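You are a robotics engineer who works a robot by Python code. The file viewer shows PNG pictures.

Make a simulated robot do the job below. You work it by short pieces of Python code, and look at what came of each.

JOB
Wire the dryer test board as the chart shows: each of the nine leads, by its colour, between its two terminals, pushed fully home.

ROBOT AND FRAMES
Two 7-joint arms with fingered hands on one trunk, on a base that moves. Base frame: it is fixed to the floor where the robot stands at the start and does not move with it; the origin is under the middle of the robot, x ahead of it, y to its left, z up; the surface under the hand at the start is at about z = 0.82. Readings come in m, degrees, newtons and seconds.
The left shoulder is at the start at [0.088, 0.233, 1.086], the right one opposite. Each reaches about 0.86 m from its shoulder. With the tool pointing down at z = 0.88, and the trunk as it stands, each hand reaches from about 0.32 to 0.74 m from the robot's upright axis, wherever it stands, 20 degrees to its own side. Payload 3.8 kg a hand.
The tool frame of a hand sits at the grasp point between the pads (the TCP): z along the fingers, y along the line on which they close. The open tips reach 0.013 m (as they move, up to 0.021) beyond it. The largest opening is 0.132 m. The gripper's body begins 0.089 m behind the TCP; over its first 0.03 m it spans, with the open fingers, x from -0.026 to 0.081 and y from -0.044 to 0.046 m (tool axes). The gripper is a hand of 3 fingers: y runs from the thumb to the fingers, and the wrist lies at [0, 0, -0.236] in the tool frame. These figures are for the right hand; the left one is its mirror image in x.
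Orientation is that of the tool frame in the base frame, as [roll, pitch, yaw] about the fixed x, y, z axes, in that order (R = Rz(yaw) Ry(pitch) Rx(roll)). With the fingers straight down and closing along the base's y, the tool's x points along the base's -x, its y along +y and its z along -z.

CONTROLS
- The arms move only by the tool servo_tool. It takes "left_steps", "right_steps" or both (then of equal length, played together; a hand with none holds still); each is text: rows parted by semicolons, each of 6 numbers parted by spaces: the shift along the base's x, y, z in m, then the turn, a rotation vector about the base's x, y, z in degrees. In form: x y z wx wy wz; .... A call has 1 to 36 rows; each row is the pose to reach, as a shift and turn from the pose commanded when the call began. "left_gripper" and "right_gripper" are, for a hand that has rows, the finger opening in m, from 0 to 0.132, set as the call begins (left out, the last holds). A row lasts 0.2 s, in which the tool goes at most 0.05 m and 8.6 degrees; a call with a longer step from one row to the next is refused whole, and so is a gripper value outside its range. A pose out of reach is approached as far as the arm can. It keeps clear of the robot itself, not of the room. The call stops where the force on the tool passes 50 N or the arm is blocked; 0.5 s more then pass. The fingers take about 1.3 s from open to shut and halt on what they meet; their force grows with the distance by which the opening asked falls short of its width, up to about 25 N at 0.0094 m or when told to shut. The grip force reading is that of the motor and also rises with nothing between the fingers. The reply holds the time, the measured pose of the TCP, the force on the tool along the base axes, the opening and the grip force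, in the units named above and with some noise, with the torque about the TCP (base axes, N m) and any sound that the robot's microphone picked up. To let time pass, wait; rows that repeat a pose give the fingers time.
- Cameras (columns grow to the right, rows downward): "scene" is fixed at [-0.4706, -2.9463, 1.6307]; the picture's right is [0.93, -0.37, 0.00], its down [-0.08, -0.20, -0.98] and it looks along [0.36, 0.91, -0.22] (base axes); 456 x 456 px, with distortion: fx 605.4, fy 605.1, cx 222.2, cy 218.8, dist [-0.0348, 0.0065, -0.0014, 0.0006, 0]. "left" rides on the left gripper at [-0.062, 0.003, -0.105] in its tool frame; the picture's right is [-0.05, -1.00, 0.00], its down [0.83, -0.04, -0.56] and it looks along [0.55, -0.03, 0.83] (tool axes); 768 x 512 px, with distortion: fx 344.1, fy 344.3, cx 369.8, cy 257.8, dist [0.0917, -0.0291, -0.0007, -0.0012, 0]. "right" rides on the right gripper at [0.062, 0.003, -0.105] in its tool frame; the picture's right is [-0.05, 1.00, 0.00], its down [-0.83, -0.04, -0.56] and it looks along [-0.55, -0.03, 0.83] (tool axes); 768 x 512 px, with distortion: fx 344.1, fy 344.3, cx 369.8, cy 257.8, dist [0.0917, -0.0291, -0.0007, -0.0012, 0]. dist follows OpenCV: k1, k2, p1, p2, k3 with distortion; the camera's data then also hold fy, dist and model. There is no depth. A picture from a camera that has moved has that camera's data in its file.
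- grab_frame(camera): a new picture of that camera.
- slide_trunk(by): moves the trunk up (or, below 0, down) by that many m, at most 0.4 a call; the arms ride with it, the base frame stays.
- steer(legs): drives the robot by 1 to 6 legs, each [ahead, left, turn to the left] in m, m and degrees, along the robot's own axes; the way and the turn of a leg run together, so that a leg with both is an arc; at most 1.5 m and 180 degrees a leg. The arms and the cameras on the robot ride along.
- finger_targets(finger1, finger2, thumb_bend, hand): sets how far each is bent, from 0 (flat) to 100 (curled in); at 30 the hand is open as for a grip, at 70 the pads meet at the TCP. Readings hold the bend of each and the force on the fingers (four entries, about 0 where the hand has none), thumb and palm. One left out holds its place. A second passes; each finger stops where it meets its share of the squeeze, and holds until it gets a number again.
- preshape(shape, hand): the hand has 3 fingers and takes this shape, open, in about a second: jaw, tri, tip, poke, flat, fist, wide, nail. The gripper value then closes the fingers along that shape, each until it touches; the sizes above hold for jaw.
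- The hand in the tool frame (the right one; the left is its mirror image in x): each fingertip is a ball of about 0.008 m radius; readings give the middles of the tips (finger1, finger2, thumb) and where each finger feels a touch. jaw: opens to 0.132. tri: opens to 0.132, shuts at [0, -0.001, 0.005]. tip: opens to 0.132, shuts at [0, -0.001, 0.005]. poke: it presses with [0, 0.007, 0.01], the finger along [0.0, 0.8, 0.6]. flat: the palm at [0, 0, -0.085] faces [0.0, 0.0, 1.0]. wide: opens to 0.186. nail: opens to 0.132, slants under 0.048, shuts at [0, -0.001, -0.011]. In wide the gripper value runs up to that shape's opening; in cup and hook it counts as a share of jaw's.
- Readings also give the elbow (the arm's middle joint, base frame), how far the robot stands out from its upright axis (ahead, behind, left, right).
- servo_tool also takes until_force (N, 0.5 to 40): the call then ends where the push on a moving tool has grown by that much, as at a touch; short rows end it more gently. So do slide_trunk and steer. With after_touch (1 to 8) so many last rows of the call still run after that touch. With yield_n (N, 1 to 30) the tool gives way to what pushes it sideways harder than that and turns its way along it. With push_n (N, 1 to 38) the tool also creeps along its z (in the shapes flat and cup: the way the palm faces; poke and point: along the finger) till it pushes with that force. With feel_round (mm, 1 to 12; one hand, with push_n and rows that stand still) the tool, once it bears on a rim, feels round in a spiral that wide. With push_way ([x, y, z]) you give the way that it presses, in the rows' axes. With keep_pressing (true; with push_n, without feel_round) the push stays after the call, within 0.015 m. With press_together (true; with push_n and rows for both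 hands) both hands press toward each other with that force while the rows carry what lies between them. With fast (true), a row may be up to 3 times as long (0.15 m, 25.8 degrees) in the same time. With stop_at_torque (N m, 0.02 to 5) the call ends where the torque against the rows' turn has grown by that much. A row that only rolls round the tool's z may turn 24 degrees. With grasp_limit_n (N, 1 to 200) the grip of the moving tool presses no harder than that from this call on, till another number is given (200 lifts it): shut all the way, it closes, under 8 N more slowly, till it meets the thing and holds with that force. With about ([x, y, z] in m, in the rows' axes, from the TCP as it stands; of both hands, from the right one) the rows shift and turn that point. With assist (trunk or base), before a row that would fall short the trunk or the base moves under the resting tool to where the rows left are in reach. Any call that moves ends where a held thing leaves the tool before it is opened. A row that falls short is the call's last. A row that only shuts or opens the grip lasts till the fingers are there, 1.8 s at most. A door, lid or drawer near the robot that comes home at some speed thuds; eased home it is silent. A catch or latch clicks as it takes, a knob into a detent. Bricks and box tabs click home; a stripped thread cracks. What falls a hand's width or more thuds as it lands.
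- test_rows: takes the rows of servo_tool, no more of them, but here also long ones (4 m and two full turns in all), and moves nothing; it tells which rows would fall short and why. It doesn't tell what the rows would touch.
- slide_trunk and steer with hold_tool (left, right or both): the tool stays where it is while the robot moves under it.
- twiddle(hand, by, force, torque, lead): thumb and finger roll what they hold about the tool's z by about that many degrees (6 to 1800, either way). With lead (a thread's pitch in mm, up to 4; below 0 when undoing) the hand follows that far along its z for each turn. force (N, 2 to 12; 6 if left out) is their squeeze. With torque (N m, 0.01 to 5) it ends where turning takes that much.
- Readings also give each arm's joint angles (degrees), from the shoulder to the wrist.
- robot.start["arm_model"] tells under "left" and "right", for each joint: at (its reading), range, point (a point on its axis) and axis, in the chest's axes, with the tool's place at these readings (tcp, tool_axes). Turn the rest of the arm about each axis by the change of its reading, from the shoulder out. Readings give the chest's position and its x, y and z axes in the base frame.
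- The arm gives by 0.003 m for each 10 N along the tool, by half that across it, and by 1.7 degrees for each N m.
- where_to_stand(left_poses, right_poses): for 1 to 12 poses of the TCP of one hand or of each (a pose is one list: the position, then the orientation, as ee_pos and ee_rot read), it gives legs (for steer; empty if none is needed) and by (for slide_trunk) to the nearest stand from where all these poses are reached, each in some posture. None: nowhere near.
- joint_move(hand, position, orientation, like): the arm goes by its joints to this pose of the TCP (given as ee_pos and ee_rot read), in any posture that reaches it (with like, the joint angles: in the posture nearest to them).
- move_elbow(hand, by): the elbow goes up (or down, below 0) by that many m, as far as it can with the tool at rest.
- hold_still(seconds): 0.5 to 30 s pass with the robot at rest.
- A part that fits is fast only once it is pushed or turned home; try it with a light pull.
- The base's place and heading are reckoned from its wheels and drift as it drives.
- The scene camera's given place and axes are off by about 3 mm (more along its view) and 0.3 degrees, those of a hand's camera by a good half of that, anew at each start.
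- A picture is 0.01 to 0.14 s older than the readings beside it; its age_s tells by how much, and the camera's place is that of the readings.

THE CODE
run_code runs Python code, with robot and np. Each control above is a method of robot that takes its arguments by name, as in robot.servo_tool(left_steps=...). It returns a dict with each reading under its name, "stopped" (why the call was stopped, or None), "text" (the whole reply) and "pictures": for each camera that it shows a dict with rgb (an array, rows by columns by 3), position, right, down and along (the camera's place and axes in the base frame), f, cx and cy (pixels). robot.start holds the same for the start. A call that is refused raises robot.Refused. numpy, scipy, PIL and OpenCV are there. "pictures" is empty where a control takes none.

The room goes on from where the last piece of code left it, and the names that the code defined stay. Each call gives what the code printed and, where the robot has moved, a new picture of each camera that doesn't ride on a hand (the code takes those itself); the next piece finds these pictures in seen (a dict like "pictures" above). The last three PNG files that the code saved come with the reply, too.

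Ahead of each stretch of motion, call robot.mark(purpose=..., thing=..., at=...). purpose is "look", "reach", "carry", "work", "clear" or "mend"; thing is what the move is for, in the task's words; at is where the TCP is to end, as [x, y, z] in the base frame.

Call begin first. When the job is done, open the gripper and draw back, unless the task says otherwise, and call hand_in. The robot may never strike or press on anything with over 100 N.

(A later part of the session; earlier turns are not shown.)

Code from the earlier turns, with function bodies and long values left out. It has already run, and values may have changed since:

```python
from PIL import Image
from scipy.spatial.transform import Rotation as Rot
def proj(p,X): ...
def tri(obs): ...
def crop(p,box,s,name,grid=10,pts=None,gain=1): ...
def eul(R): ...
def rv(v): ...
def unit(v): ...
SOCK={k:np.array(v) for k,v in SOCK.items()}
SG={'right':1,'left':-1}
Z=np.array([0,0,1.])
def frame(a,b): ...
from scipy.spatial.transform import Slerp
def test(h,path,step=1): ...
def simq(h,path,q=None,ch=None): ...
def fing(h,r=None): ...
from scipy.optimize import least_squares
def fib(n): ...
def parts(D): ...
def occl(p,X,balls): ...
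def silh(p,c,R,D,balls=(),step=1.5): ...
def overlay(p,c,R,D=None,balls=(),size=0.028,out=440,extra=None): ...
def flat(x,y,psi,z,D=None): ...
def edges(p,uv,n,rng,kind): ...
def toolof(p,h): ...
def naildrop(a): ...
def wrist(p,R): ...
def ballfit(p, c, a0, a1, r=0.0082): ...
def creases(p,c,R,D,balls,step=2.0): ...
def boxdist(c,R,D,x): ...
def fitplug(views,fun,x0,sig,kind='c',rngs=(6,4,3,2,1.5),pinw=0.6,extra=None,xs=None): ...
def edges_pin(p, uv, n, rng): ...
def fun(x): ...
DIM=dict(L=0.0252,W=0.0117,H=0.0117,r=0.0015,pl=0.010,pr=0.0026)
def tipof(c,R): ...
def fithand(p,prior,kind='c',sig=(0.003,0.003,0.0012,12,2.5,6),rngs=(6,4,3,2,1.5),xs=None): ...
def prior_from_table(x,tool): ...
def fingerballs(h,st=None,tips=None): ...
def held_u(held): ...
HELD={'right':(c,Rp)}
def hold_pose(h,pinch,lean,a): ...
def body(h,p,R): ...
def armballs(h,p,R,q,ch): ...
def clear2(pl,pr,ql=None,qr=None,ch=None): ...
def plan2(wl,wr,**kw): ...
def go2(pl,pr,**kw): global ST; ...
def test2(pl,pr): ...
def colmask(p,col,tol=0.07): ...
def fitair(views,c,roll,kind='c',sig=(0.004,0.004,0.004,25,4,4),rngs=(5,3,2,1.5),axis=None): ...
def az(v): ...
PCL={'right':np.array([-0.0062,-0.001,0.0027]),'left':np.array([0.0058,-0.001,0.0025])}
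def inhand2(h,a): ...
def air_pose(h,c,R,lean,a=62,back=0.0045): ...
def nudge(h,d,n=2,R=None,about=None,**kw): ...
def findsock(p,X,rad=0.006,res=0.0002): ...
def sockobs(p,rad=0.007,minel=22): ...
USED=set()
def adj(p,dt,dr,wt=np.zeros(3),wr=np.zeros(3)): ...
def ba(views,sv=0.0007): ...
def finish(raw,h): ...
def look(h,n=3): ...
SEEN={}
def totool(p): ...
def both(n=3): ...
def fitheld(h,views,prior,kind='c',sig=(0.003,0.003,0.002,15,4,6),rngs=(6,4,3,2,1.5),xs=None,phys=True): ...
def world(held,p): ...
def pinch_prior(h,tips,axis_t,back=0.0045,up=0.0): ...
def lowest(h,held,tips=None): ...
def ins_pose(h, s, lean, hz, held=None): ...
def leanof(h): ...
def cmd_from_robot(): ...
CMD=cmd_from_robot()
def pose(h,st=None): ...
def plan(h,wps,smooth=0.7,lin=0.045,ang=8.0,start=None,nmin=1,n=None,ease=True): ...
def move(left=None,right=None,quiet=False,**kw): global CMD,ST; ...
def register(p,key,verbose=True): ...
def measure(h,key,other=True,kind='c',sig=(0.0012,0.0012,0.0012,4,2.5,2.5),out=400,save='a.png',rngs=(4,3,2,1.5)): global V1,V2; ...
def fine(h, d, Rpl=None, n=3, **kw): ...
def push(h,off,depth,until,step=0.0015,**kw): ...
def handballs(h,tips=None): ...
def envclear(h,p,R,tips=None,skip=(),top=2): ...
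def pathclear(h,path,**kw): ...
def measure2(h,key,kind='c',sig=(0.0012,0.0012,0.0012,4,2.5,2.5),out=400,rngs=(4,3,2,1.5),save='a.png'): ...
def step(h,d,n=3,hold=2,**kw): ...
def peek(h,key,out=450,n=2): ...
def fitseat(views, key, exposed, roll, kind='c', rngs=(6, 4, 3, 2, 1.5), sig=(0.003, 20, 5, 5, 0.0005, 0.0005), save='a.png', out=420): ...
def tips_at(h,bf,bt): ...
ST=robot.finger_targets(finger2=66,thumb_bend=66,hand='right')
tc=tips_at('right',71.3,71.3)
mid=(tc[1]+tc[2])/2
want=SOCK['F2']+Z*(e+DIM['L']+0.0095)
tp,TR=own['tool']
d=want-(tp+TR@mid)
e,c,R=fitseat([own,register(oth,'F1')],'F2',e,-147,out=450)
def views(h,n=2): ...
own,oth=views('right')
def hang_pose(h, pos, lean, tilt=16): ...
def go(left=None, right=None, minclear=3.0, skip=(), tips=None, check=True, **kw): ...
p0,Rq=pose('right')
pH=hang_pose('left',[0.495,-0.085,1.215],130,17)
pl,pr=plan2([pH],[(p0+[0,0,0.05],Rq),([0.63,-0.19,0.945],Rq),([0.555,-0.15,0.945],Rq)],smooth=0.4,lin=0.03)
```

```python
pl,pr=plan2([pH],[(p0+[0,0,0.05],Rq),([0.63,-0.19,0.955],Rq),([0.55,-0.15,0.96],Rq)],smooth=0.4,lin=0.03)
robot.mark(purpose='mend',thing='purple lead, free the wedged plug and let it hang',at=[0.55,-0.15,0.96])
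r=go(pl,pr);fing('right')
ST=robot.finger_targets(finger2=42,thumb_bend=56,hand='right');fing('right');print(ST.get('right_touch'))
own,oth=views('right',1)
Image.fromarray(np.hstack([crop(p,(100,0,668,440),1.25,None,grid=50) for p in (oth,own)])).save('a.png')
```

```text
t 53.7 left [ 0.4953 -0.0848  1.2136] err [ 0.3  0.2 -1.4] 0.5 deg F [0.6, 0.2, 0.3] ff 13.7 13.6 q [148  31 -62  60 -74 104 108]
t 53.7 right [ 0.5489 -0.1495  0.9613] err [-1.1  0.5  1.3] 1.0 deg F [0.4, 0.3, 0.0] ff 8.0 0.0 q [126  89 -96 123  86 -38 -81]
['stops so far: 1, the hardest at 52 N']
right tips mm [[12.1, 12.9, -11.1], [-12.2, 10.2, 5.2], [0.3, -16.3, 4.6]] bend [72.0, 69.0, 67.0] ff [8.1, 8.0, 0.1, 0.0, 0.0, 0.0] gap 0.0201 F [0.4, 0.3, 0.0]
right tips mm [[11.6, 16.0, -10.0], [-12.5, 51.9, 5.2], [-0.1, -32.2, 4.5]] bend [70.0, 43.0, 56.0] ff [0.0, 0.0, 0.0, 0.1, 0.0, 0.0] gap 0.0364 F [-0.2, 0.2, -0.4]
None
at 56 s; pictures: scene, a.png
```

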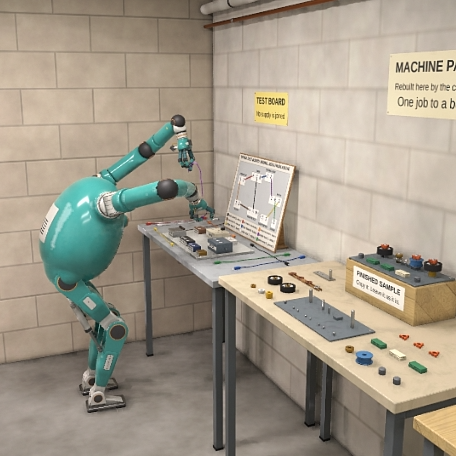

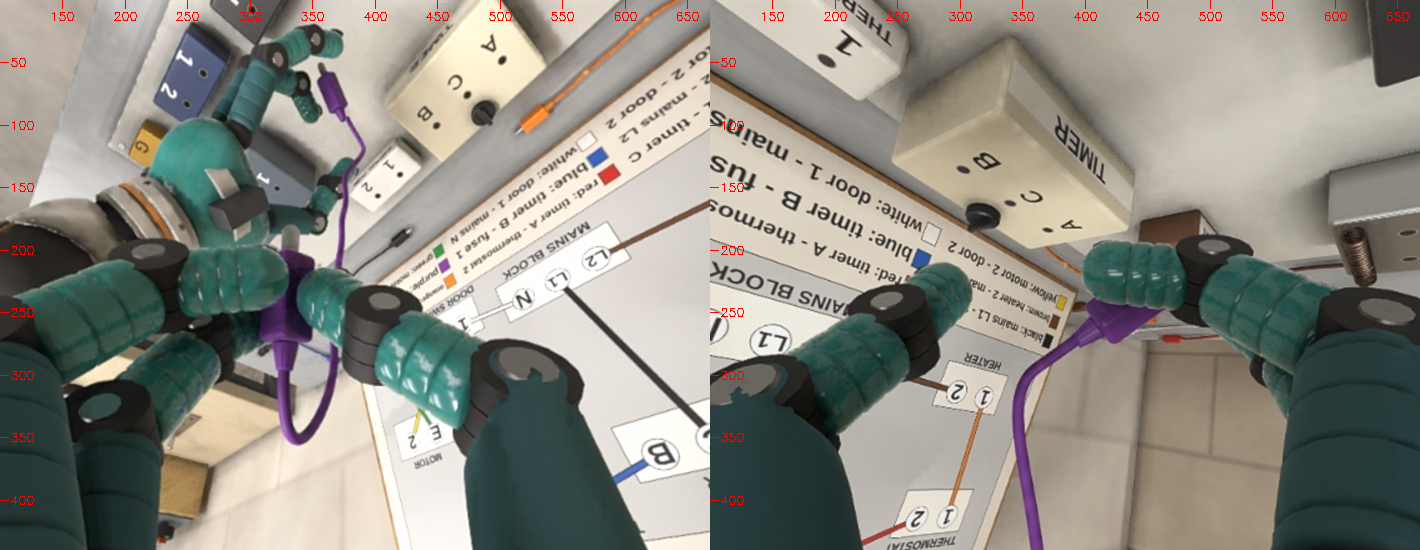

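```python
own,oth=views('right',3)
Image.fromarray(np.hstack([crop(oth,(320,20,420,160),4.5,None,grid=10),crop(own,(330,190,530,400),3,None,grid=20)])).save('a.png')
```

```text
at 56 s; pictures: a.png
```

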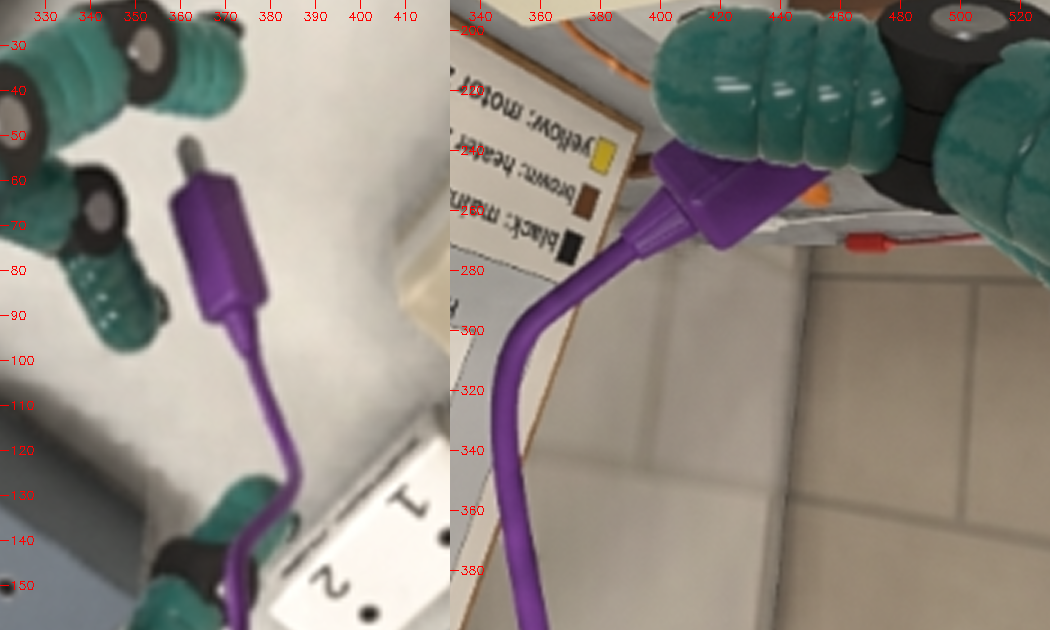

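```python
Xr,e1=tri([(oth,(375,99)),(own,(390,271))]);Xb,e2=tri([(oth,(384.5,123)),(own,(354,299))]);print(Xr,Xb,e1,e2)
ax=unit(Xr-Xb);print('axis',ax)
c0_=Xr+ax*(0.0105+DIM['L']/2);out=[]
for roll in (0,30,60):
    c,R,rms,sd=fitair([oth,own],c0_,roll,axis=ax,sig=(0.003,0.003,0.003,25,8,8),rngs=(6,4,3,2,1.5));print(c,R[:,0],round(rms,3));out.append((rms,c,R))
_,c,R=min(out,key=lambda t:t[0]);print(R);AIR=(c,R)
tp,TR=own['tool'];print('in right tool frame',TR.T@(c-tp)*1e3,TR.T@R[:,0]);print('tool',tp,TR)
Image.fromarray(np.hstack([overlay(p,c,R,None,p['balls'],out=400) for p in (oth,own)])).save('a.png')
```

```text
[ 0.5486 -0.1368  0.9698] [ 0.5638 -0.1406  0.983 ] [array([-0.1574, -0.6125]), array([-1.3482,  0.4242])] [array([-0.5225, -3.78  ]), array([-8.0983,  3.0455])]
axis [-0.7398  0.1855 -0.6468]
[ 0.5348 -0.1303  0.9553] [-0.6584  0.2712 -0.7021] 0.385
[ 0.5348 -0.1303  0.9553] [-0.6579  0.2715 -0.7025] 0.399
[ 0.5348 -0.1304  0.9553] [-0.6622  0.2733 -0.6977] 0.424
[[-0.6584  0.1195  0.7431]
 [ 0.2712  0.9587  0.0862]
 [-0.7021  0.2583 -0.6636]]
in right tool frame [-6.001  22.8485  5.4086] [0.488  0.8163 0.309 ]
tool [ 0.5485 -0.1498  0.9597] [[-0.3213 -0.804   0.5004]
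 [-0.6818  0.5631  0.467 ]
 [-0.6572 -0.1912 -0.729 ]]
at 56 s; pictures: a.png
```

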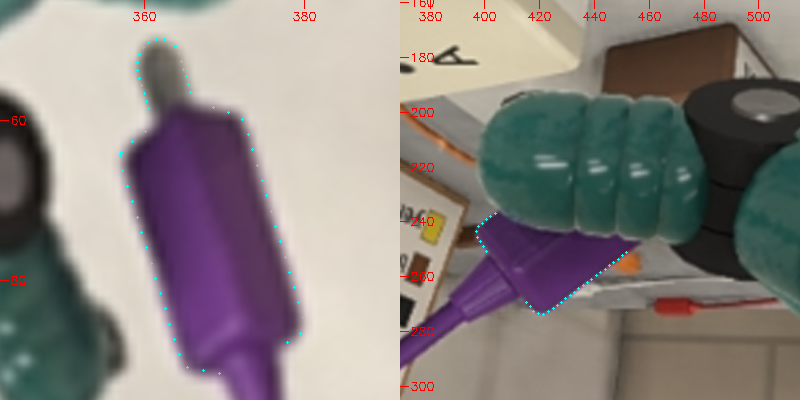

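```python
def air_pose_u(h,c,R,u,a=62,back=0.005,up=0.0):
    pt,ut=inhand2(h,a);Rt=frame(R[:,0],u)@frame(pt,ut).T
    return c-back*R[:,0]+up*u-Rt@PCL[h],Rt
c,R=AIR;p0,Rq=pose('right')
cable=np.array([Xr,Xb]+[Xb+(np.array([0.53,-0.12,1.22])-Xb)*t for t in np.linspace(0.1,1,10)])
def cabclear(h,p,Rt,pts,tips=None):
    C,r_,nm=handballs(h,tips);W=p+C@Rt.T;D=np.linalg.norm(W[:,None]-pts[None],axis=2)-r_[:,None];i=np.unravel_index(D.argmin(),D.shape);return round(float(D.min())*1e3),nm[i[0]]
tq=tips_at('right',59,59)
for ph_ in (0,15,25,65,75,90):
    u=np.cos(np.radians(ph_))*(-R[:,1])+np.sin(np.radians(ph_))*(-R[:,2])
    pg,Rg=air_pose_u('right',c,R,u,60);so=pg+0.022*u-0.008*Rg[:,2]
    path=plan('right',[(p0+Rq@[0.022,0,-0.04],Rq),(pg+0.04*u-0.015*Rg[:,2],Rg),(so,Rg)],smooth=0.4)
    print(ph_,Rg[:,2].round(2),len(path),simq('right',path),cabclear('right',pg,Rg,cable[1:],tq),envclear('right',pg,Rg,tq,top=1),clear2([pose('left')]*len(path),path).min())
```

```text
0 [-0.58  0.7  -0.41] 13 {'q': array([  99.,   50.,  -58.,   42.,  143., -115., -171.]), 'err': np.float64(0.0002), 'margin': 0, 'endm': 0, 'dq': 19, 'elbow': array([ 0.38, -0.37,  1.05])} (28, 'th') [(43.4, 'motor', 'cam')] 0.145
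15 [-0.48  0.72 -0.5 ] 12 {'q': array([  91.,   55.,  -43.,   58.,  133., -108., -148.]), 'err': np.float64(0.0), 'margin': 7, 'endm': 7, 'dq': 17, 'elbow': array([ 0.36, -0.4 ,  1.03])} (29, 'th') [(60.6, 'motor', 'cam')] 0.145
25 [-0.42  0.72 -0.56] 11 {'q': array([  93.,   61.,  -48.,   66.,  136., -101., -139.]), 'err': np.float64(0.0), 'margin': 14, 'endm': 14, 'dq': 17, 'elbow': array([ 0.35, -0.42,  1.05])} (29, 'th') [(63.3, 'timer', 'th')] 0.145
65 [-0.23  0.56 -0.8 ] 10 {'q': array([108.,  72., -68.,  86., 132., -85., -96.]), 'err': np.float64(0.0), 'margin': 19, 'endm': 30, 'dq': 12, 'elbow': array([ 0.33, -0.45,  1.13])} (13, 'f2') [(74.5, 'timer', 'thnail')] 0.122
75 [-0.2   0.49 -0.85] 10 {'q': array([112.,  71., -70.,  88., 129., -85., -84.]), 'err': np.float64(0.0), 'margin': 19, 'endm': 30, 'dq': 11, 'elbow': array([ 0.33, -0.44,  1.14])} (5, 'f2') [(77.8, 'timer', 'thnail')] 0.103
90 [-0.19  0.37 -0.91] 11 {'q': array([117.,  68., -73.,  88., 125., -88., -67.]), 'err': np.float64(0.0), 'margin': 19, 'endm': 27, 'dq': 8, 'elbow': array([ 0.34, -0.42,  1.16])} (-4, 'palm') [(84.0, 'timer', 'thnail')] 0.078
at 56 s; pictures: none, as the robot has not moved
```

```python
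ph_=20;u=np.cos(np.radians(ph_))*(-R[:,1])+np.sin(np.radians(ph_))*(-R[:,2])
pg,Rg=air_pose_u('right',c,R,u,60);so=pg+0.02*u-0.006*Rg[:,2]
path=plan('right',[(p0+Rq@[0.022,0,-0.04],Rq),(pg+0.04*u-0.015*Rg[:,2],Rg),(so,Rg)],smooth=0.4)
pts=np.array([c+t*R[:,0] for t in (-0.02,-0.01,0,0.01,0.02)]+list(cable))
print([cabclear('right',p,Rt,pts)[0] for p,Rt in path],test('right',path)[:60])
robot.mark(purpose='mend',thing='purple lead, take the hanging plug again',at=[float(v) for v in pg])
r=go(right=path)
ST=robot.finger_targets(finger2=61,thumb_bend=61,hand='right');fing('right')
def fitfree(vs,c,R,kind='c',sig=(0.003,0.003,0.003,8,4,4),rngs=(8,6,4,3,2,1.5),save='a.png',out=400,h=None):
    F=lambda x:(c+x[:3],R@rv(x[3:]),DIM)
    x,rms,sd=fitplug([(p,p['balls']) for p in vs],F,np.zeros(6),sig,kind,rngs);c2,R2,_=F(x)
    print('free plug',c2,'moved',(x[:3]*1e3).round(1),x[3:].round(1),'rms %.2f'%rms)
    ex=[None]*len(vs)
    if h: tp,TR=SEEN[h];ex=[proj(p,tp+TR@PCL[h]) for p in vs];print('pinch - plug centre (along, n, u) mm',(np.array([R2[:,0],TR@np.cross(*inhand2(h,60)),TR@inhand2(h,60)[1]])@(tp+TR@PCL[h]-c2)*1e3).round(1))
    if save:Image.fromarray(np.hstack([overlay(p,c2,R2,None,p['balls'],out=out,size=0.035,extra=e) for p,e in zip(vs,ex)])).save(save)
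    return c2,R2
own,oth=views('right');AIR=fitfree([own,oth],*AIR,h='right')
```

```text
[21, 41, 47, 47, 45, 43, 41, 39, 34, 26, 24] every row is in reach
right fingertips at the last pose, as 
t 59.2 right [ 0.5331 -0.1627  0.9601] err [ 0.8 -1.9  1. ] 1.0 deg F [0.5, 0.2, -0.1] ff 0.0 0.0 q [ 101   63  -68   64  148  -97 -152]
['stops so far: 1, the hardest at 52 N']
right tips mm [[11.6, 16.0, -10.0], [-12.1, 25.0, 4.9], [-0.4, -24.4, 4.4]] bend [70.0, 60.0, 61.0] ff [0.0, 0.0, 0.0, 0.0, 0.0, 0.0] gap 0.0291 F [-0.7, -0.6, -0.2]
free plug [ 0.5313 -0.1261  0.954 ] moved [-3.4  4.2 -1.3] [-3.2 -0.6 -1.1] rms 0.49
pinch - plug centre (along, n, u) mm [-12.5   0.2  27.3]
at 60 s; pictures: scene, a.png
```

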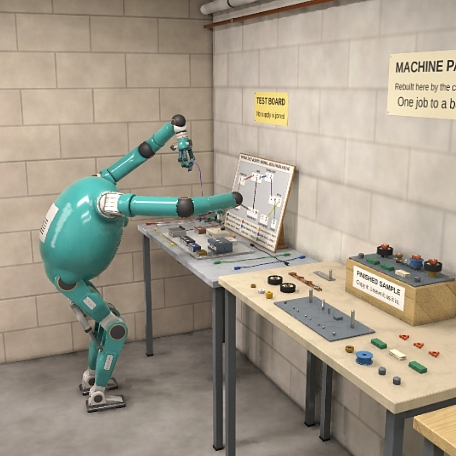

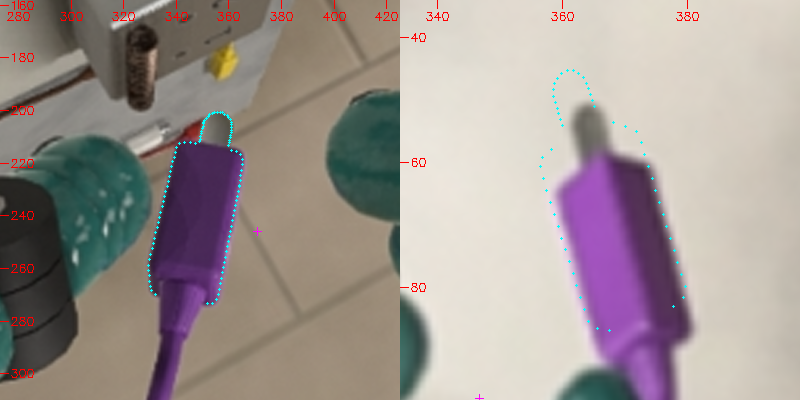

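```python
own,oth=views('right');AIR=fitfree([own,oth],c,R,h='right',rngs=(10,8,6,4,3,2,1.5))
```

```text
free plug [ 0.5313 -0.126   0.954 ] moved [-3.5  4.3 -1.3] [-3.2 -0.6 -1.1] rms 0.49
pinch - plug centre (along, n, u) mm [-12.5   0.2  27.4]
at 60 s; pictures: a.png
```

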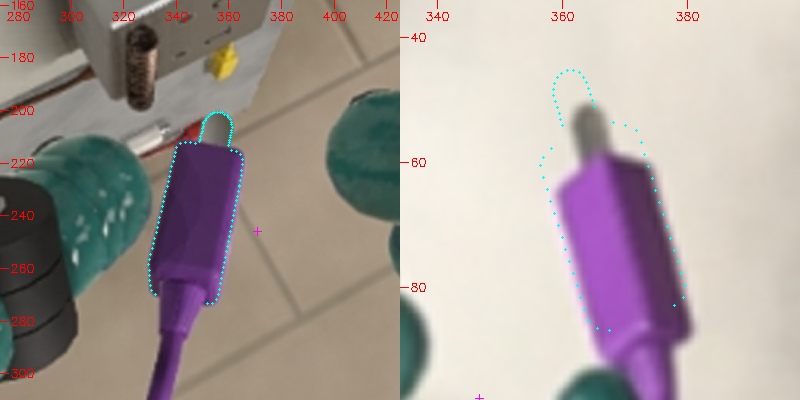

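```python
Xt,e1=tri([(oth,(364.3,53.2)),(own,(356,206.5))]);print(Xt,e1)
c1=Xt-AIR[1][:,0]*(DIM['L']/2+DIM['pl']-DIM['pr']);R1_=AIR[1]
F=lambda x:(c1+x[:3],R1_@rv(x[3:6]),dict(DIM,L=x[6],W=x[7],H=x[7],pl=x[8],pr=x[9]))
x,rms,sd=fitplug([(own,own['balls']),(oth,oth['balls'])],F,[0,0,0,0,0,0,0.0245,0.0113,0.010,0.0025],[.001,.001,.001,8,4,4,.002,.001,.001,.0003],rngs=(3,2,1.5,1.5))
print(F(x)[0],x[3:6],x[6:]*1e3,rms,sd[6:]*1e3)
Image.fromarray(np.hstack([overlay(p,*F(x),p['balls'],out=450) for p in (own,oth)])).save('a.png')
```

```text
[ 0.5206 -0.1221  0.9407] [array([-1.9571, -1.1888]), array([-3.3522,  2.6351])]
[ 0.5331 -0.1266  0.9559] [-1.4941 -0.1066  3.6445] [20.431  11.5484  9.1849  2.5215] 0.43088260474379614 [0.2574 0.1156 0.2815 0.1753]
at 60 s; pictures: a.png
```

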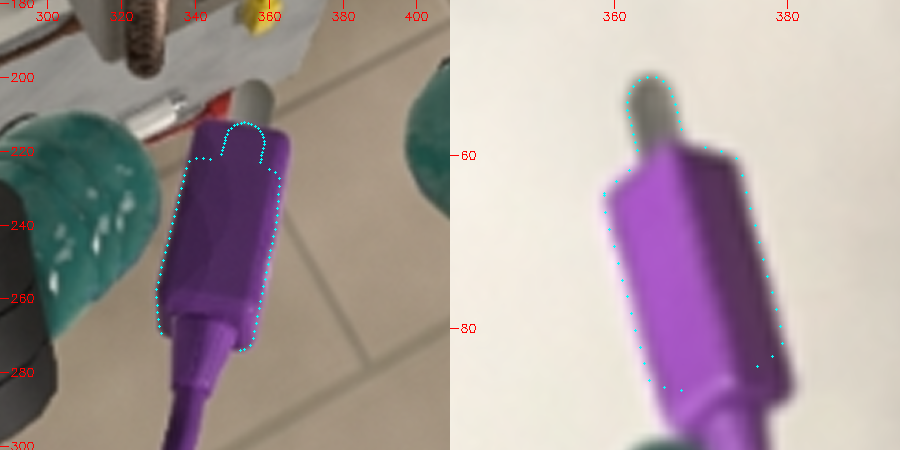

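```python
o2=register(oth,None);w2=register(own,None);print(own['age_s'],oth['age_s'])
ST=robot.hold_still(seconds=0.5)
own2,oth2=views('right',1);print(own2['tool'][0]-own['tool'][0],oth2['tool'][0]-oth['tool'][0],ST['t'])
Image.fromarray(np.hstack([crop(own,(320,190,380,290),4,None),crop(own2,(320,190,380,290),4,None),crop(oth,(345,40,393,120),5,None),crop(oth2,(345,40,393,120),5,None)])).save('a.png')
```

```text
left reg [-0.8 -0.7  0.2] ['N', 'D1', 'D2', 'G', 'M1', 'F1', 'F2', 'TA', 'TC', 'TB']
right reg [2.3 0.6 0.3] ['L2', 'L1', 'TC']
0.072 0.081
[ 0.     -0.0001  0.    ] [-0.  0. -0.] 60.5
at 61 s; pictures: scene, a.png
```

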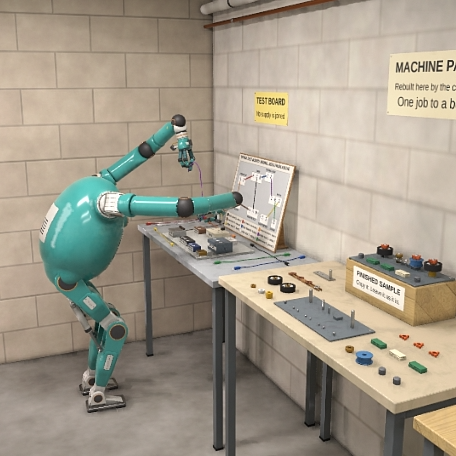

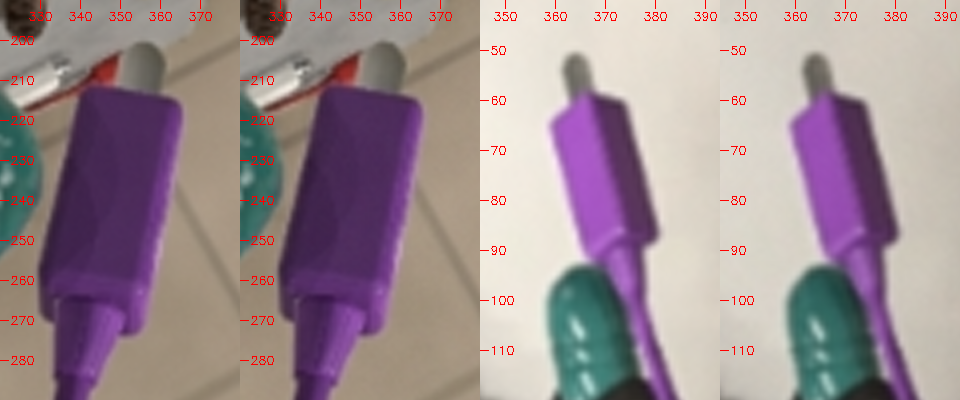

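```python
def fitplug(views,fun,x0,sig,kind='c',rngs=(6,4,3,2,1.5),pinw=0.6,extra=None,xs=None,loose=0.0008):
    # later views may sit a little off (loose, m)
    n0=len(x0);nv=len(views)-1 if loose else 0
    x0=np.r_[np.array(x0,float),np.zeros(3*nv)];x=x0.copy()
    if xs is not None:x[:n0]=xs
    sig=np.r_[np.array(sig,float),np.full(3*nv,loose/2)]
    sh=lambda x,i:x[n0+3*(i-1):n0+3*i] if (i and nv) else 0
    for rng in rngs:
        c,R,D=fun(x[:n0]);data=[]
        for vi,(p,balls) in enumerate(views):
            boost=1.0 if vi==0 else 1.4
            for k,(i0,i1,f,n,uv) in enumerate(silh(p,c+sh(x,vi),R,D,balls)):
                if len(uv)==0 or (k==1 and pinw==0):continue
                t,m=edges_pin(p,uv,n,min(rng,4)) if k==1 else edges(p,uv,n,rng,kind)
                data.append((vi,p,k,i0,i1,f,n,uv+t[:,None]*n,np.clip(m/15,0,1)*(pinw if k else 1)*boost))
        def res(y):
            x=x0+y*sig;c,R,D=fun(x[:n0]);P=parts(D) if D is not DIM else PARTS;o=[]
            for vi,p,k,i0,i1,f,n,tg,w in data:
                X=P[k][i0]*(1-f[:,None])+P[k][i1]*f[:,None];e=((proj(p,c+sh(x,vi)+X@R.T)-tg)*n).sum(1);s=max(0.5,rng/3)
                o.append(w*np.sign(e)*np.sqrt(np.log1p((e/s)**2)))
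            return np.r_[np.concatenate(o),extra(c,R,D) if extra else [],y]
        PARTS=parts(DIM)
        so=least_squares(res,(x-x0)/sig,method='lm',x_scale=1.0,max_nfev=300);x=x0+so.x*sig
    e=so.fun[:-len(x)];fitplug.shift=x[n0:]
    return x[:n0],float(np.sqrt(np.mean(e**2))),(np.sqrt(np.diag(np.linalg.inv(so.jac.T@so.jac)))*sig)[:n0]
def views(h,n=2,key=None,reg=True):
    a,b=both(n)
    if reg:
        a,b=register(a,key,False),register(b,key,False);B=[]
        for p in (a,b):
            SEEN[p['hand']]=p['tool'];B+=[(p['tool'][0]+p['tool'][1]@c,r) for c,r in fingerballs(p['hand'])]
        a['balls']=b['balls']=B
    return (a,b) if h=='left' else (b,a)
own,oth=views('right',3)
Xt,e1=tri([(oth,(364.3,53.2)),(own,(356,206.5))]);print(Xt,e1)
c1=Xt-AIR[1][:,0]*(DIM['L']/2+DIM['pl']-DIM['pr'])
x,rms,sd=fitplug([(own,own['balls']),(oth,oth['balls'])],F,[0,0,0,0,0,0,0.0248,0.0114,0.010,0.0025],[.001,.001,.001,8,4,4,.002,.001,.001,.0003],rngs=(4,3,2,1.5,1.5))
print(F(x)[0],x[3:6],x[6:]*1e3,rms,sd[6:]*1e3,fitplug.shift*1e3)
AIR=fitfree([own,oth],*F(x)[:2],h='right',rngs=(3,2,1.5))
```

```text
[ 0.5214 -0.1227  0.941 ] [array([-0.0633, -0.0384]), array([-0.1093,  0.0856])]
[ 0.5343 -0.1294  0.9548] [-0.3626 -0.3983  3.0609] [25.5649 11.4093  9.8072  2.6789] 0.4551428022885223 [0.1738 0.0768 0.1699 0.0851] [ 0.3152 -0.1174  0.1103]
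free plug [ 0.5343 -0.1294  0.9548] moved [-0.  -0.1 -0. ] [ 2.2 -0.2  0.1] rms 0.49
pinch - plug centre (along, n, u) mm [-12.1   1.3  23.9]
at 61 s; pictures: a.png
```

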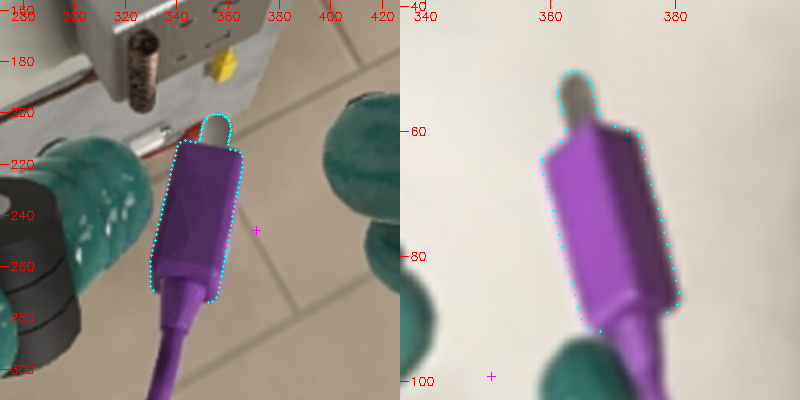

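```python
DIM=dict(L=0.0254,W=0.0115,H=0.0115,r=0.0015,pl=0.0099,pr=0.00265)
def shift_to(h,d,R=None,lin=0.014,nmin=3,maxd=0.05,**kw):
    # move the pinch point by d (measured), optionally to orientation R
    assert np.linalg.norm(d)<maxd,('shift too long',d)
    p0,R0_=pose(h);R1_=R0_ if R is None else R
    return go(**{h:plan(h,[(p0+R0_@PCL[h]+d-R1_@PCL[h],R1_)],lin=lin,nmin=nmin)},**kw)
c,R=AIR;tp,TR=SEEN['right'];d=c-0.006*R[:,0]-(tp+TR@PCL['right']);print(d)
r=shift_to('right',d)
own,oth=views('right');AIR=fitfree([own,oth],*AIR,h='right',rngs=(5,3,2,1.5))
```

```text
[ 0.0062  0.0232 -0.0042]
t 61.5 right [ 0.5377 -0.1372  0.9547] err [-0.8  0.4 -0.3] 0.9 deg F [-0.2, -0.1, -0.3] ff 0.1 0.0 q [  99   59  -62   62  144  -97 -149]
['stops so far: 1, the hardest at 52 N']
free plug [ 0.5345 -0.13    0.955 ] moved [ 0.2 -0.5  0.2] [-1.2  0.2 -0.4] rms 0.48
pinch - plug centre (along, n, u) mm [-4.8 -1.  -0. ]
at 62 s; pictures: scene, a.png
```

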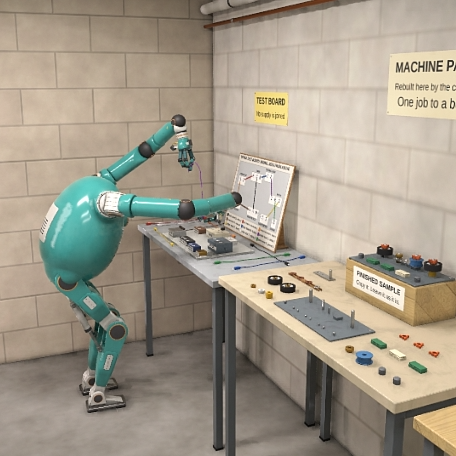

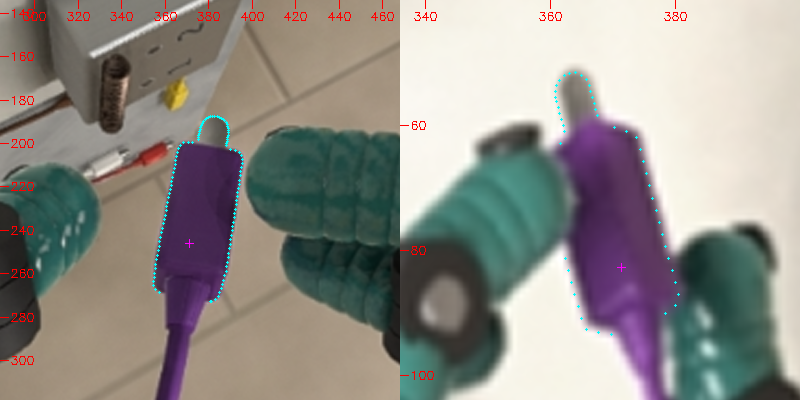

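```python
def close(h,axis_w,back=0.005,up=0.0,kind='c',bf=73,bt=69.5,other=True,out=400):
    global ST
    ST=robot.finger_targets(finger2=bf,thumb_bend=bt,hand=h);fing(h)
    own,oth=views(h,3);pri=pinch_prior(h,own['tips'],own['tool'][1].T@axis_w,back,up)
    vs=[own];c,R=world(pri,own);uv=proj(oth,c)
    if other and 15<uv[0]<753 and 15<uv[1]<497:vs.append(oth)
    best=None
    for yaw in (0,-6,6):
        hd,rms=fitheld(h,vs,pri,kind,sig=(0.003,0.0015,0.002,12,4,6),xs=[0,0,0,0,0,yaw],rngs=(7,5,3,2,1.5))
        if best is None or rms<best[1]:best=(hd,rms)
        if rms<0.5:break
    HELD[h]=best[0];c,R=world(HELD[h],own)
    Image.fromarray(np.hstack([overlay(p,c,R,None,p['balls'],out=out) for p in vs])).save('a.png');print('finger clearance',lowest(h,HELD[h]))
close('right',AIR[1][:,0])
```

```text
right tips mm [[11.6, 16.0, -10.0], [-11.2, 10.0, 4.8], [-0.1, -11.4, 4.5]] bend [70.0, 69.0, 70.0] ff [0.0, 9.9, 0.1, 0.0, 9.9, 0.1] gap 0.0178 F [0.3, -0.4, -0.8]
right held: d [-1.  -1.2  0.2] [-0.4  0.5  1.9] rms 0.53 balls [[-4.4, -10.7, -0.3], [-3.6, 13.4, -0.2]] axis [-0.646  0.309 -0.698]
right held: d [-1.  -1.2  0.2] [-0.5  0.5  1.9] rms 0.53 balls [[-4.4, -10.7, -0.3], [-3.6, 13.4, -0.1]] axis [-0.646  0.309 -0.699]
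right held: d [-1.  -1.2  0.2] [-0.3  0.5  1.9] rms 0.53 balls [[-4.4, -10.7, -0.3], [-3.6, 13.4, -0.2]] axis [-0.646  0.31  -0.698]
finger clearance ([9.9, 8.7, 7.9], 84)
at 63 s; pictures: scene, a.png
```

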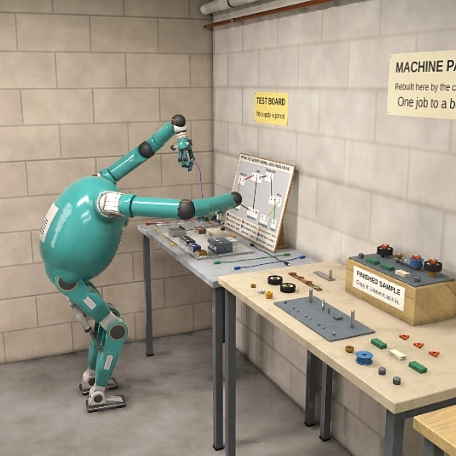

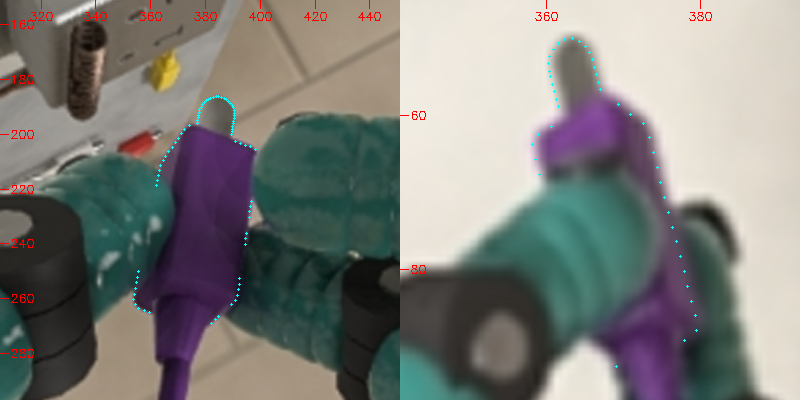

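```python
def hybrid(R0_,R1_,f): return Slerp([0,1],Rot.from_matrix([R0_,R1_]))(f).as_matrix()
for lr in (-135,-145,-155): print(lr,envclear('right',*ins_pose('right',SOCK['F2'],lr,-0.010),top=3))
ph,Rh=ins_pose('right',SOCK['F2'],-145,0.007);pw,Rw=ins_pose('left',np.array([0.545,-0.165,0.975]),135,0)
p0,Rq=pose('right')
pl,pr=plan2([(pw,Rw)],[([0.62,-0.19,0.96],hybrid(Rq,Rh,0.8)),(ph+[0,0,0.03],Rh),(ph,Rh)],smooth=0.5)
print(len(pl),simq('left',pl),simq('right',pr),clear2(pl,pr),pathclear('right',pr))
robot.mark(purpose='carry',thing='purple lead, to fuse 2 and motor 1',at=[float(v) for v in ph])
r=go(pl,pr)
def measure(h,key,kind='c',sig=(0.0008,0.0008,0.0008,3,2,2),out=400,rngs=(4,3,2,1.5),other=True):
    global V1,V2
    V1,V2=views(h,3,key);vs=[V1]
    c,R=world(HELD[h],V1);uv=proj(V2,tipof(c,R))
    if other and 15<uv[0]<753 and 15<uv[1]<497 and not occl(V2,tipof(c,R)[None],V2['balls'])[0]: vs.append(V2)
    hd,rms=fitheld(h,vs,HELD[h],kind,sig,rngs,phys=False);HELD[h]=hd
    c,R=world(hd,V1);off=tipof(c,R)-SOCK[key]
    print('tip - socket mm',(off*1e3).round(2),'tilt %.1f'%np.degrees(np.arccos(-R[2,0])),'sees socket',[key in p.get('obs',{}) for p in vs],'shift',(fitplug.shift*1e3).round(1))
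    Image.fromarray(np.hstack([overlay(p,c,R,None,p['balls'],size=0.032,out=out,extra=proj(p,SOCK[key])) for p in vs])).save('a.png')
    return off,R
off,Rpl=measure('right','F2')
```

```text
-135 [(4.9, 'fuse', 'thnail'), (11.9, 'motor', 'f1'), (27.1, 'board', 'thnail')]
-145 [(4.9, 'fuse', 'thnail'), (22.0, 'motor', 'f1'), (27.1, 'board', 'thnail')]
-155 [(4.9, 'fuse', 'thnail'), (27.1, 'board', 'thnail'), (32.2, 'motor', 'f1')]
11 {'q': array([ 124.,   35.,  -73.,   96., -107.,   65.,  138.]), 'err': np.float64(0.0), 'margin': 15, 'endm': 34, 'dq': 6, 'elbow': array([0.4 , 0.25, 1.16])} {'q': array([  95.,   68.,  -59.,   86.,   86.,  -66., -108.]), 'err': np.float64(0.0), 'margin': 19, 'endm': 49, 'dq': 8, 'elbow': array([ 0.33, -0.45,  1.08])} [0.17  0.142 0.116 0.092 0.07  0.053 0.044 0.048 0.05  0.049 0.049] (21.9, 'fuse', 'thnail', 10)
t 65.6 left [ 0.5488 -0.1554  0.9971] err [ 0.8 -1.3 -2.1] 0.7 deg F [0.4, 0.6, 0.9] ff 14.2 14.2 q [ 124   35  -72   95 -107   65  137]
t 65.6 right [ 0.671  -0.2213  0.89  ] err [1.2 1.5 0.7] 0.9 deg F [0.1, 0.1, -0.3] ff 10.5 10.4 q [ 106   72  -76   87   94  -57 -108]
['stops so far: 1, the hardest at 52 N']
right held: d [ 0.5 -0.5 -0. ] [ 1.8 -1.5  1.9] rms 0.41 balls [[-4.4, -10.9, -0.8], [-3.3, 11.0, 0.9]] axis [ 0.008 -0.046 -0.999]
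tip - socket mm [0.65 0.73 7.47] tilt 2.6 sees socket [True, True] shift [0.2 0.3 0.1]
at 66 s; pictures: scene, a.png
```

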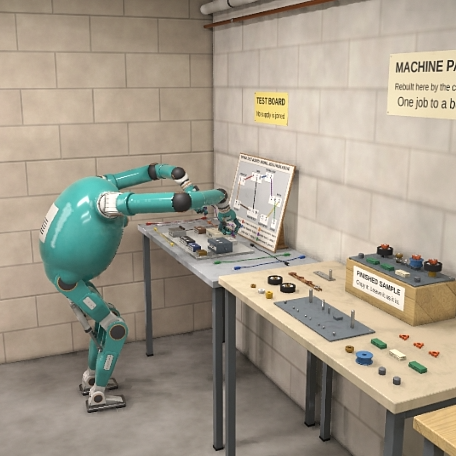

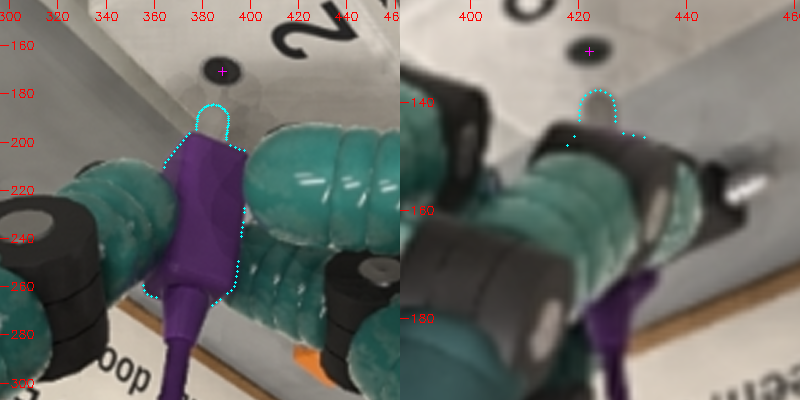

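```python
def fine(h,d,Rpl=None,n=3,frac=0.8,**kw):
    assert np.linalg.norm(d)<0.03,('too long',d)
    p0,R0_=pose(h);tt=tipof(*HELD[h]);R1_=R0_
    if Rpl is not None:
        ax=np.cross(Rpl[:,0],-Z);s=np.linalg.norm(ax);assert s<0.3
        if s>np.radians(1.5):R1_=rv(ax/s*np.degrees(np.arcsin(s))*frac)@R0_
    p1=p0+R0_@tt+np.array(d)-R1_@tt
    return go(**{h:plan(h,[(p1,R1_)],nmin=n,lin=0.012)},minclear=0,check=False,**kw)
robot.mark(purpose='work',thing='purple lead, push into fuse 2',at=[float(v) for v in ins_pose('right',SOCK['F2'],-145,-0.010)[0]])
r=fine('right',-off+[0,0,0.002],Rpl)
off,Rpl=measure('right','F2')
```

```text
t 66.4 right [ 0.6695 -0.2248  0.8843] err [ 0.2 -0.2  0.7] 1.1 deg F [0.1, 0.2, -0.3] ff 10.4 10.4 q [ 104   72  -76   86   95  -55 -109]
['stops so far: 1, the hardest at 52 N']
right held: d [-0.1  0.   0.1] [ 0.4 -0.  -0.1] rms 0.48 balls [[-4.3, -11.0, -0.9], [-3.2, 11.0, 0.7]] axis [ 0.002 -0.012 -1.   ]
tip - socket mm [-0.43 -0.36  1.94] tilt 0.7 sees socket [True, True] shift [-0.1 -0.1 -0. ]
at 66 s; pictures: scene, a.png
```

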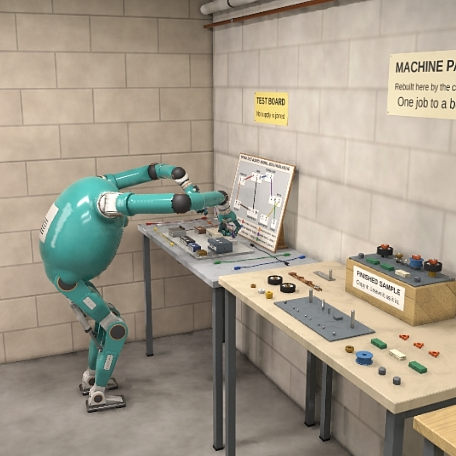

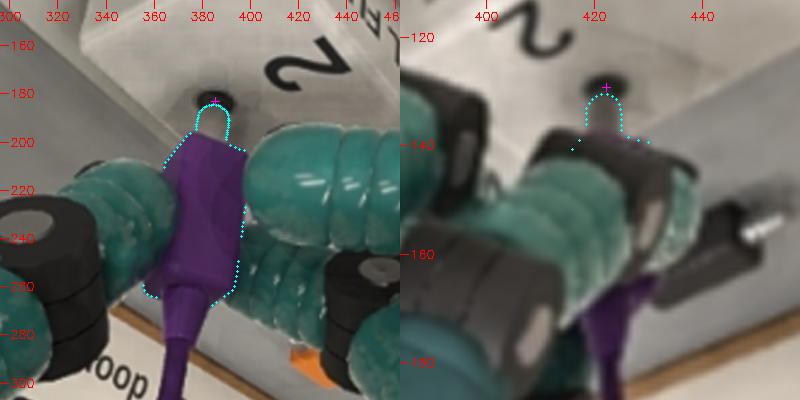

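```python
def step(h,d,n=3,hold=1,**kw):
    assert np.linalg.norm(d)<0.025
    p0,R0_=pose(h);d=np.array(d,float);path=[(p0+np.r_[d[:2],d[2]*(i-0.4*(i<n))/n],R0_) for i in range(1,n+1)]
    return move(**{h:path+[path[-1]]*hold},**kw)
def state(h,key,kind='c',out=400,sig=(0.001,0.0008,0.0008,3,3,3),other=True):
    USED.add(key);own,oth=views(h,2);vs=[own];c,R=world(HELD[h],own);uv=proj(oth,c)
    if other and 15<uv[0]<753 and 15<uv[1]<497: vs.append(oth)
    e0=(tipof(c,R)-SOCK[key])[2]+DIM['pl'];print('rigid tip - socket',((tipof(c,R)-SOCK[key])*1e3).round(1))
    Image.fromarray(np.hstack([overlay(p,c,R,None,p['balls'],size=0.028,out=out,extra=proj(p,SOCK[key])) for p in vs])).save('a.png');return own,oth
r=step('right',[-off[0]*0.8,-off[1]*0.8,-0.0055]);fing('right')
own,oth=state('right','F2')
```

```text
t 67.3 right [ 0.6684 -0.2248  0.8807] err [-1.3 -0.5  2.6] 1.2 deg F [0.3, 0.6, 1.8] ff 10.2 10.4 q [ 104   72  -76   87   95  -55 -109]
['stops so far: 1, the hardest at 52 N']
right tips mm [[11.6, 16.0, -10.0], [-11.9, 10.5, 6.0], [-0.2, -8.1, 4.3]] bend [70.0, 68.0, 69.0] ff [0.0, 10.2, 0.0, 0.1, 10.4, 0.0] gap 0.016 F [0.3, 0.6, 1.8]
no sockets
rigid tip - socket [-3.4 -1.  -1. ]
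at 67 s; pictures: scene, a.png
```

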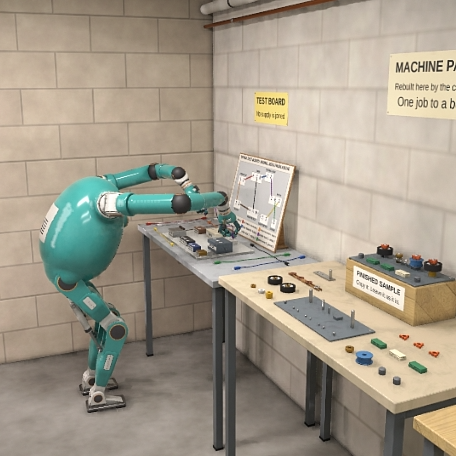

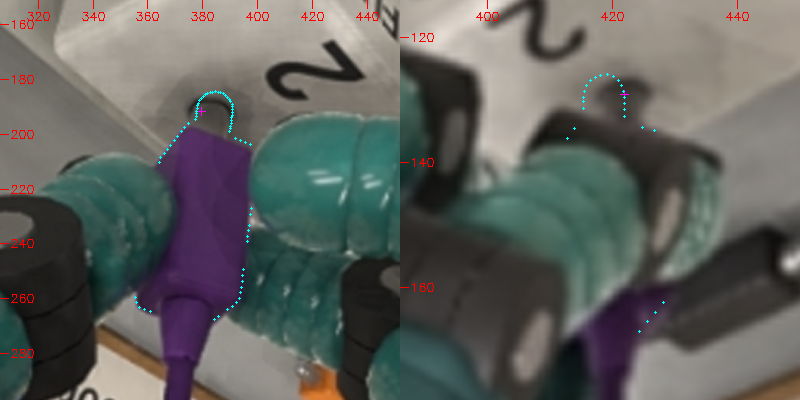

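```python
p0,Rq=pose('right')
r=move(right=[(p0-Z*0.002*i,Rq) for i in range(1,10)],until_force=8);fing('right');print(CMD['right'][0]-p0)
own,oth=state('right','F2')
c,R=world(HELD['right'],own);e,c,R=fitseat([own],'F2',0.004,az(R[:,2]),save='b.png',sig=(0.003,20,3,3,0.0015,0.0015))
```

```text
STOPPED stopped in row 8 (right hand): the force on the tool changed by as much as was asked; the commanded pose now lies on the row's line, as far along as the tool got
t 69.5 right [ 0.6699 -0.2235  0.8736] err [ 0.2  0.8 13.5] 1.5 deg F [0.8, 1.7, 3.2] ff 11.8 11.0 q [ 103   72  -75   87   94  -54 -109]
right tips mm [[11.6, 16.0, -10.0], [-11.6, 8.4, 3.4], [0.4, -12.1, 5.2]] bend [70.0, 70.0, 69.0] ff [0.0, 11.8, 0.1, 0.0, 11.0, 0.0] gap 0.0188 F [0.8, 1.7, 3.2]
[-0.0021  0.0012 -0.0071]
no sockets
rigid tip - socket [-0.1  1.  -9. ]
F2 pin showing 5.1 mm axis [ 0.047 -0.012 -0.999] roll -156 xy [-0.5  0.4] rms 0.30
at 70 s; pictures: scene, a.png, b.png
```

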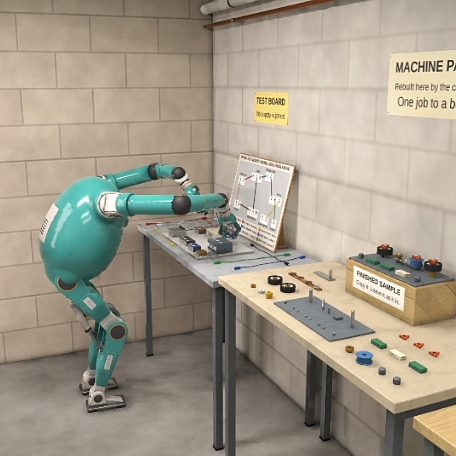

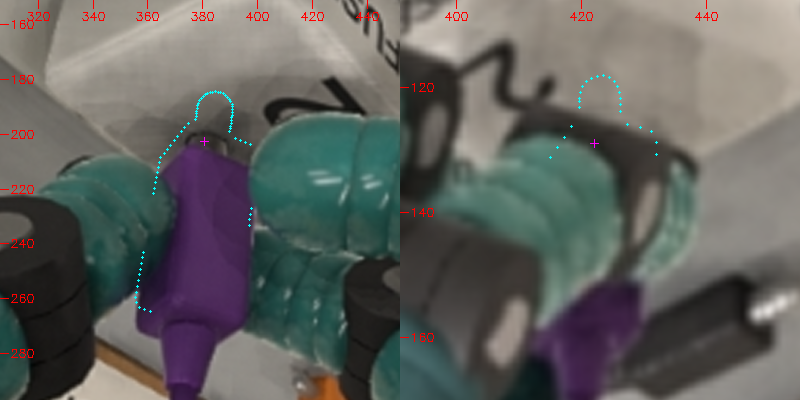

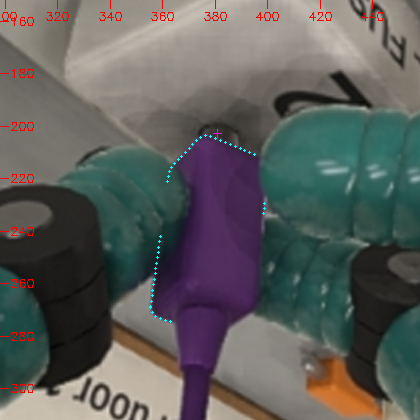

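```python
CMD['right']=(np.r_[p0[:2],CMD['right'][0][2]],CMD['right'][1])
ST=robot.finger_targets(finger2=65.5,thumb_bend=66,hand='right');fing('right')
own,oth=views('right');e,c,R=fitseat([own],'F2',0.005,-156,save=None,sig=(0.003,10,2,2,0.0015,0.0015))
tc=tips_at('right',71.3,71.3);mid=(tc[1]+tc[2])/2
want=c-R[:,0]*(DIM['L']/2+0.010)
tp,TR=own['tool'];d=want-(tp+TR@mid);print('shift',d*1e3);assert np.linalg.norm(d[:2])<0.008 and 0.015<d[2]<0.035
r=shift_to('right',d,minclear=0)
own,oth=views('right');e,c,R=fitseat([own,oth],'F2',e,az(R[:,2]),out=450,sig=(0.002,10,2,2,0.001,0.001))
print('mid - want',(own['tool'][0]+own['tool'][1]@mid-(c-R[:,0]*(DIM['L']/2+0.010)))*1e3)
```

```text
right tips mm [[11.6, 16.0, -10.0], [-11.4, 17.5, 5.0], [0.0, -16.2, 3.6]] bend [70.0, 65.0, 65.0] ff [0.0, 0.1, 0.1, 0.0, 0.0, 0.0] gap 0.0218 F [0.0, -0.5, -0.1]
no sockets
F2 pin showing 3.2 mm axis [ 0.074  0.03  -0.997] roll -157 xy [-1.1 -0.8] rms 0.41
shift [-3.5703  0.1453 24.8025]
t 71.9 right [ 0.6654 -0.224   0.8973] err [-0.7  0.2  1.5] 1.1 deg F [0.6, -0.7, 0.3] ff 0.2 0.0 q [ 105   73  -74   87   96  -57 -109]
['stops so far: 1, the hardest at 52 N']
no sockets
F2 pin showing 5.2 mm axis [ 0.06   0.018 -0.998] roll -156 xy [-1.  -0.2] rms 0.42
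mid - want [-0.3633  0.4767  1.3786]
at 72 s; pictures: scene, a.png
```

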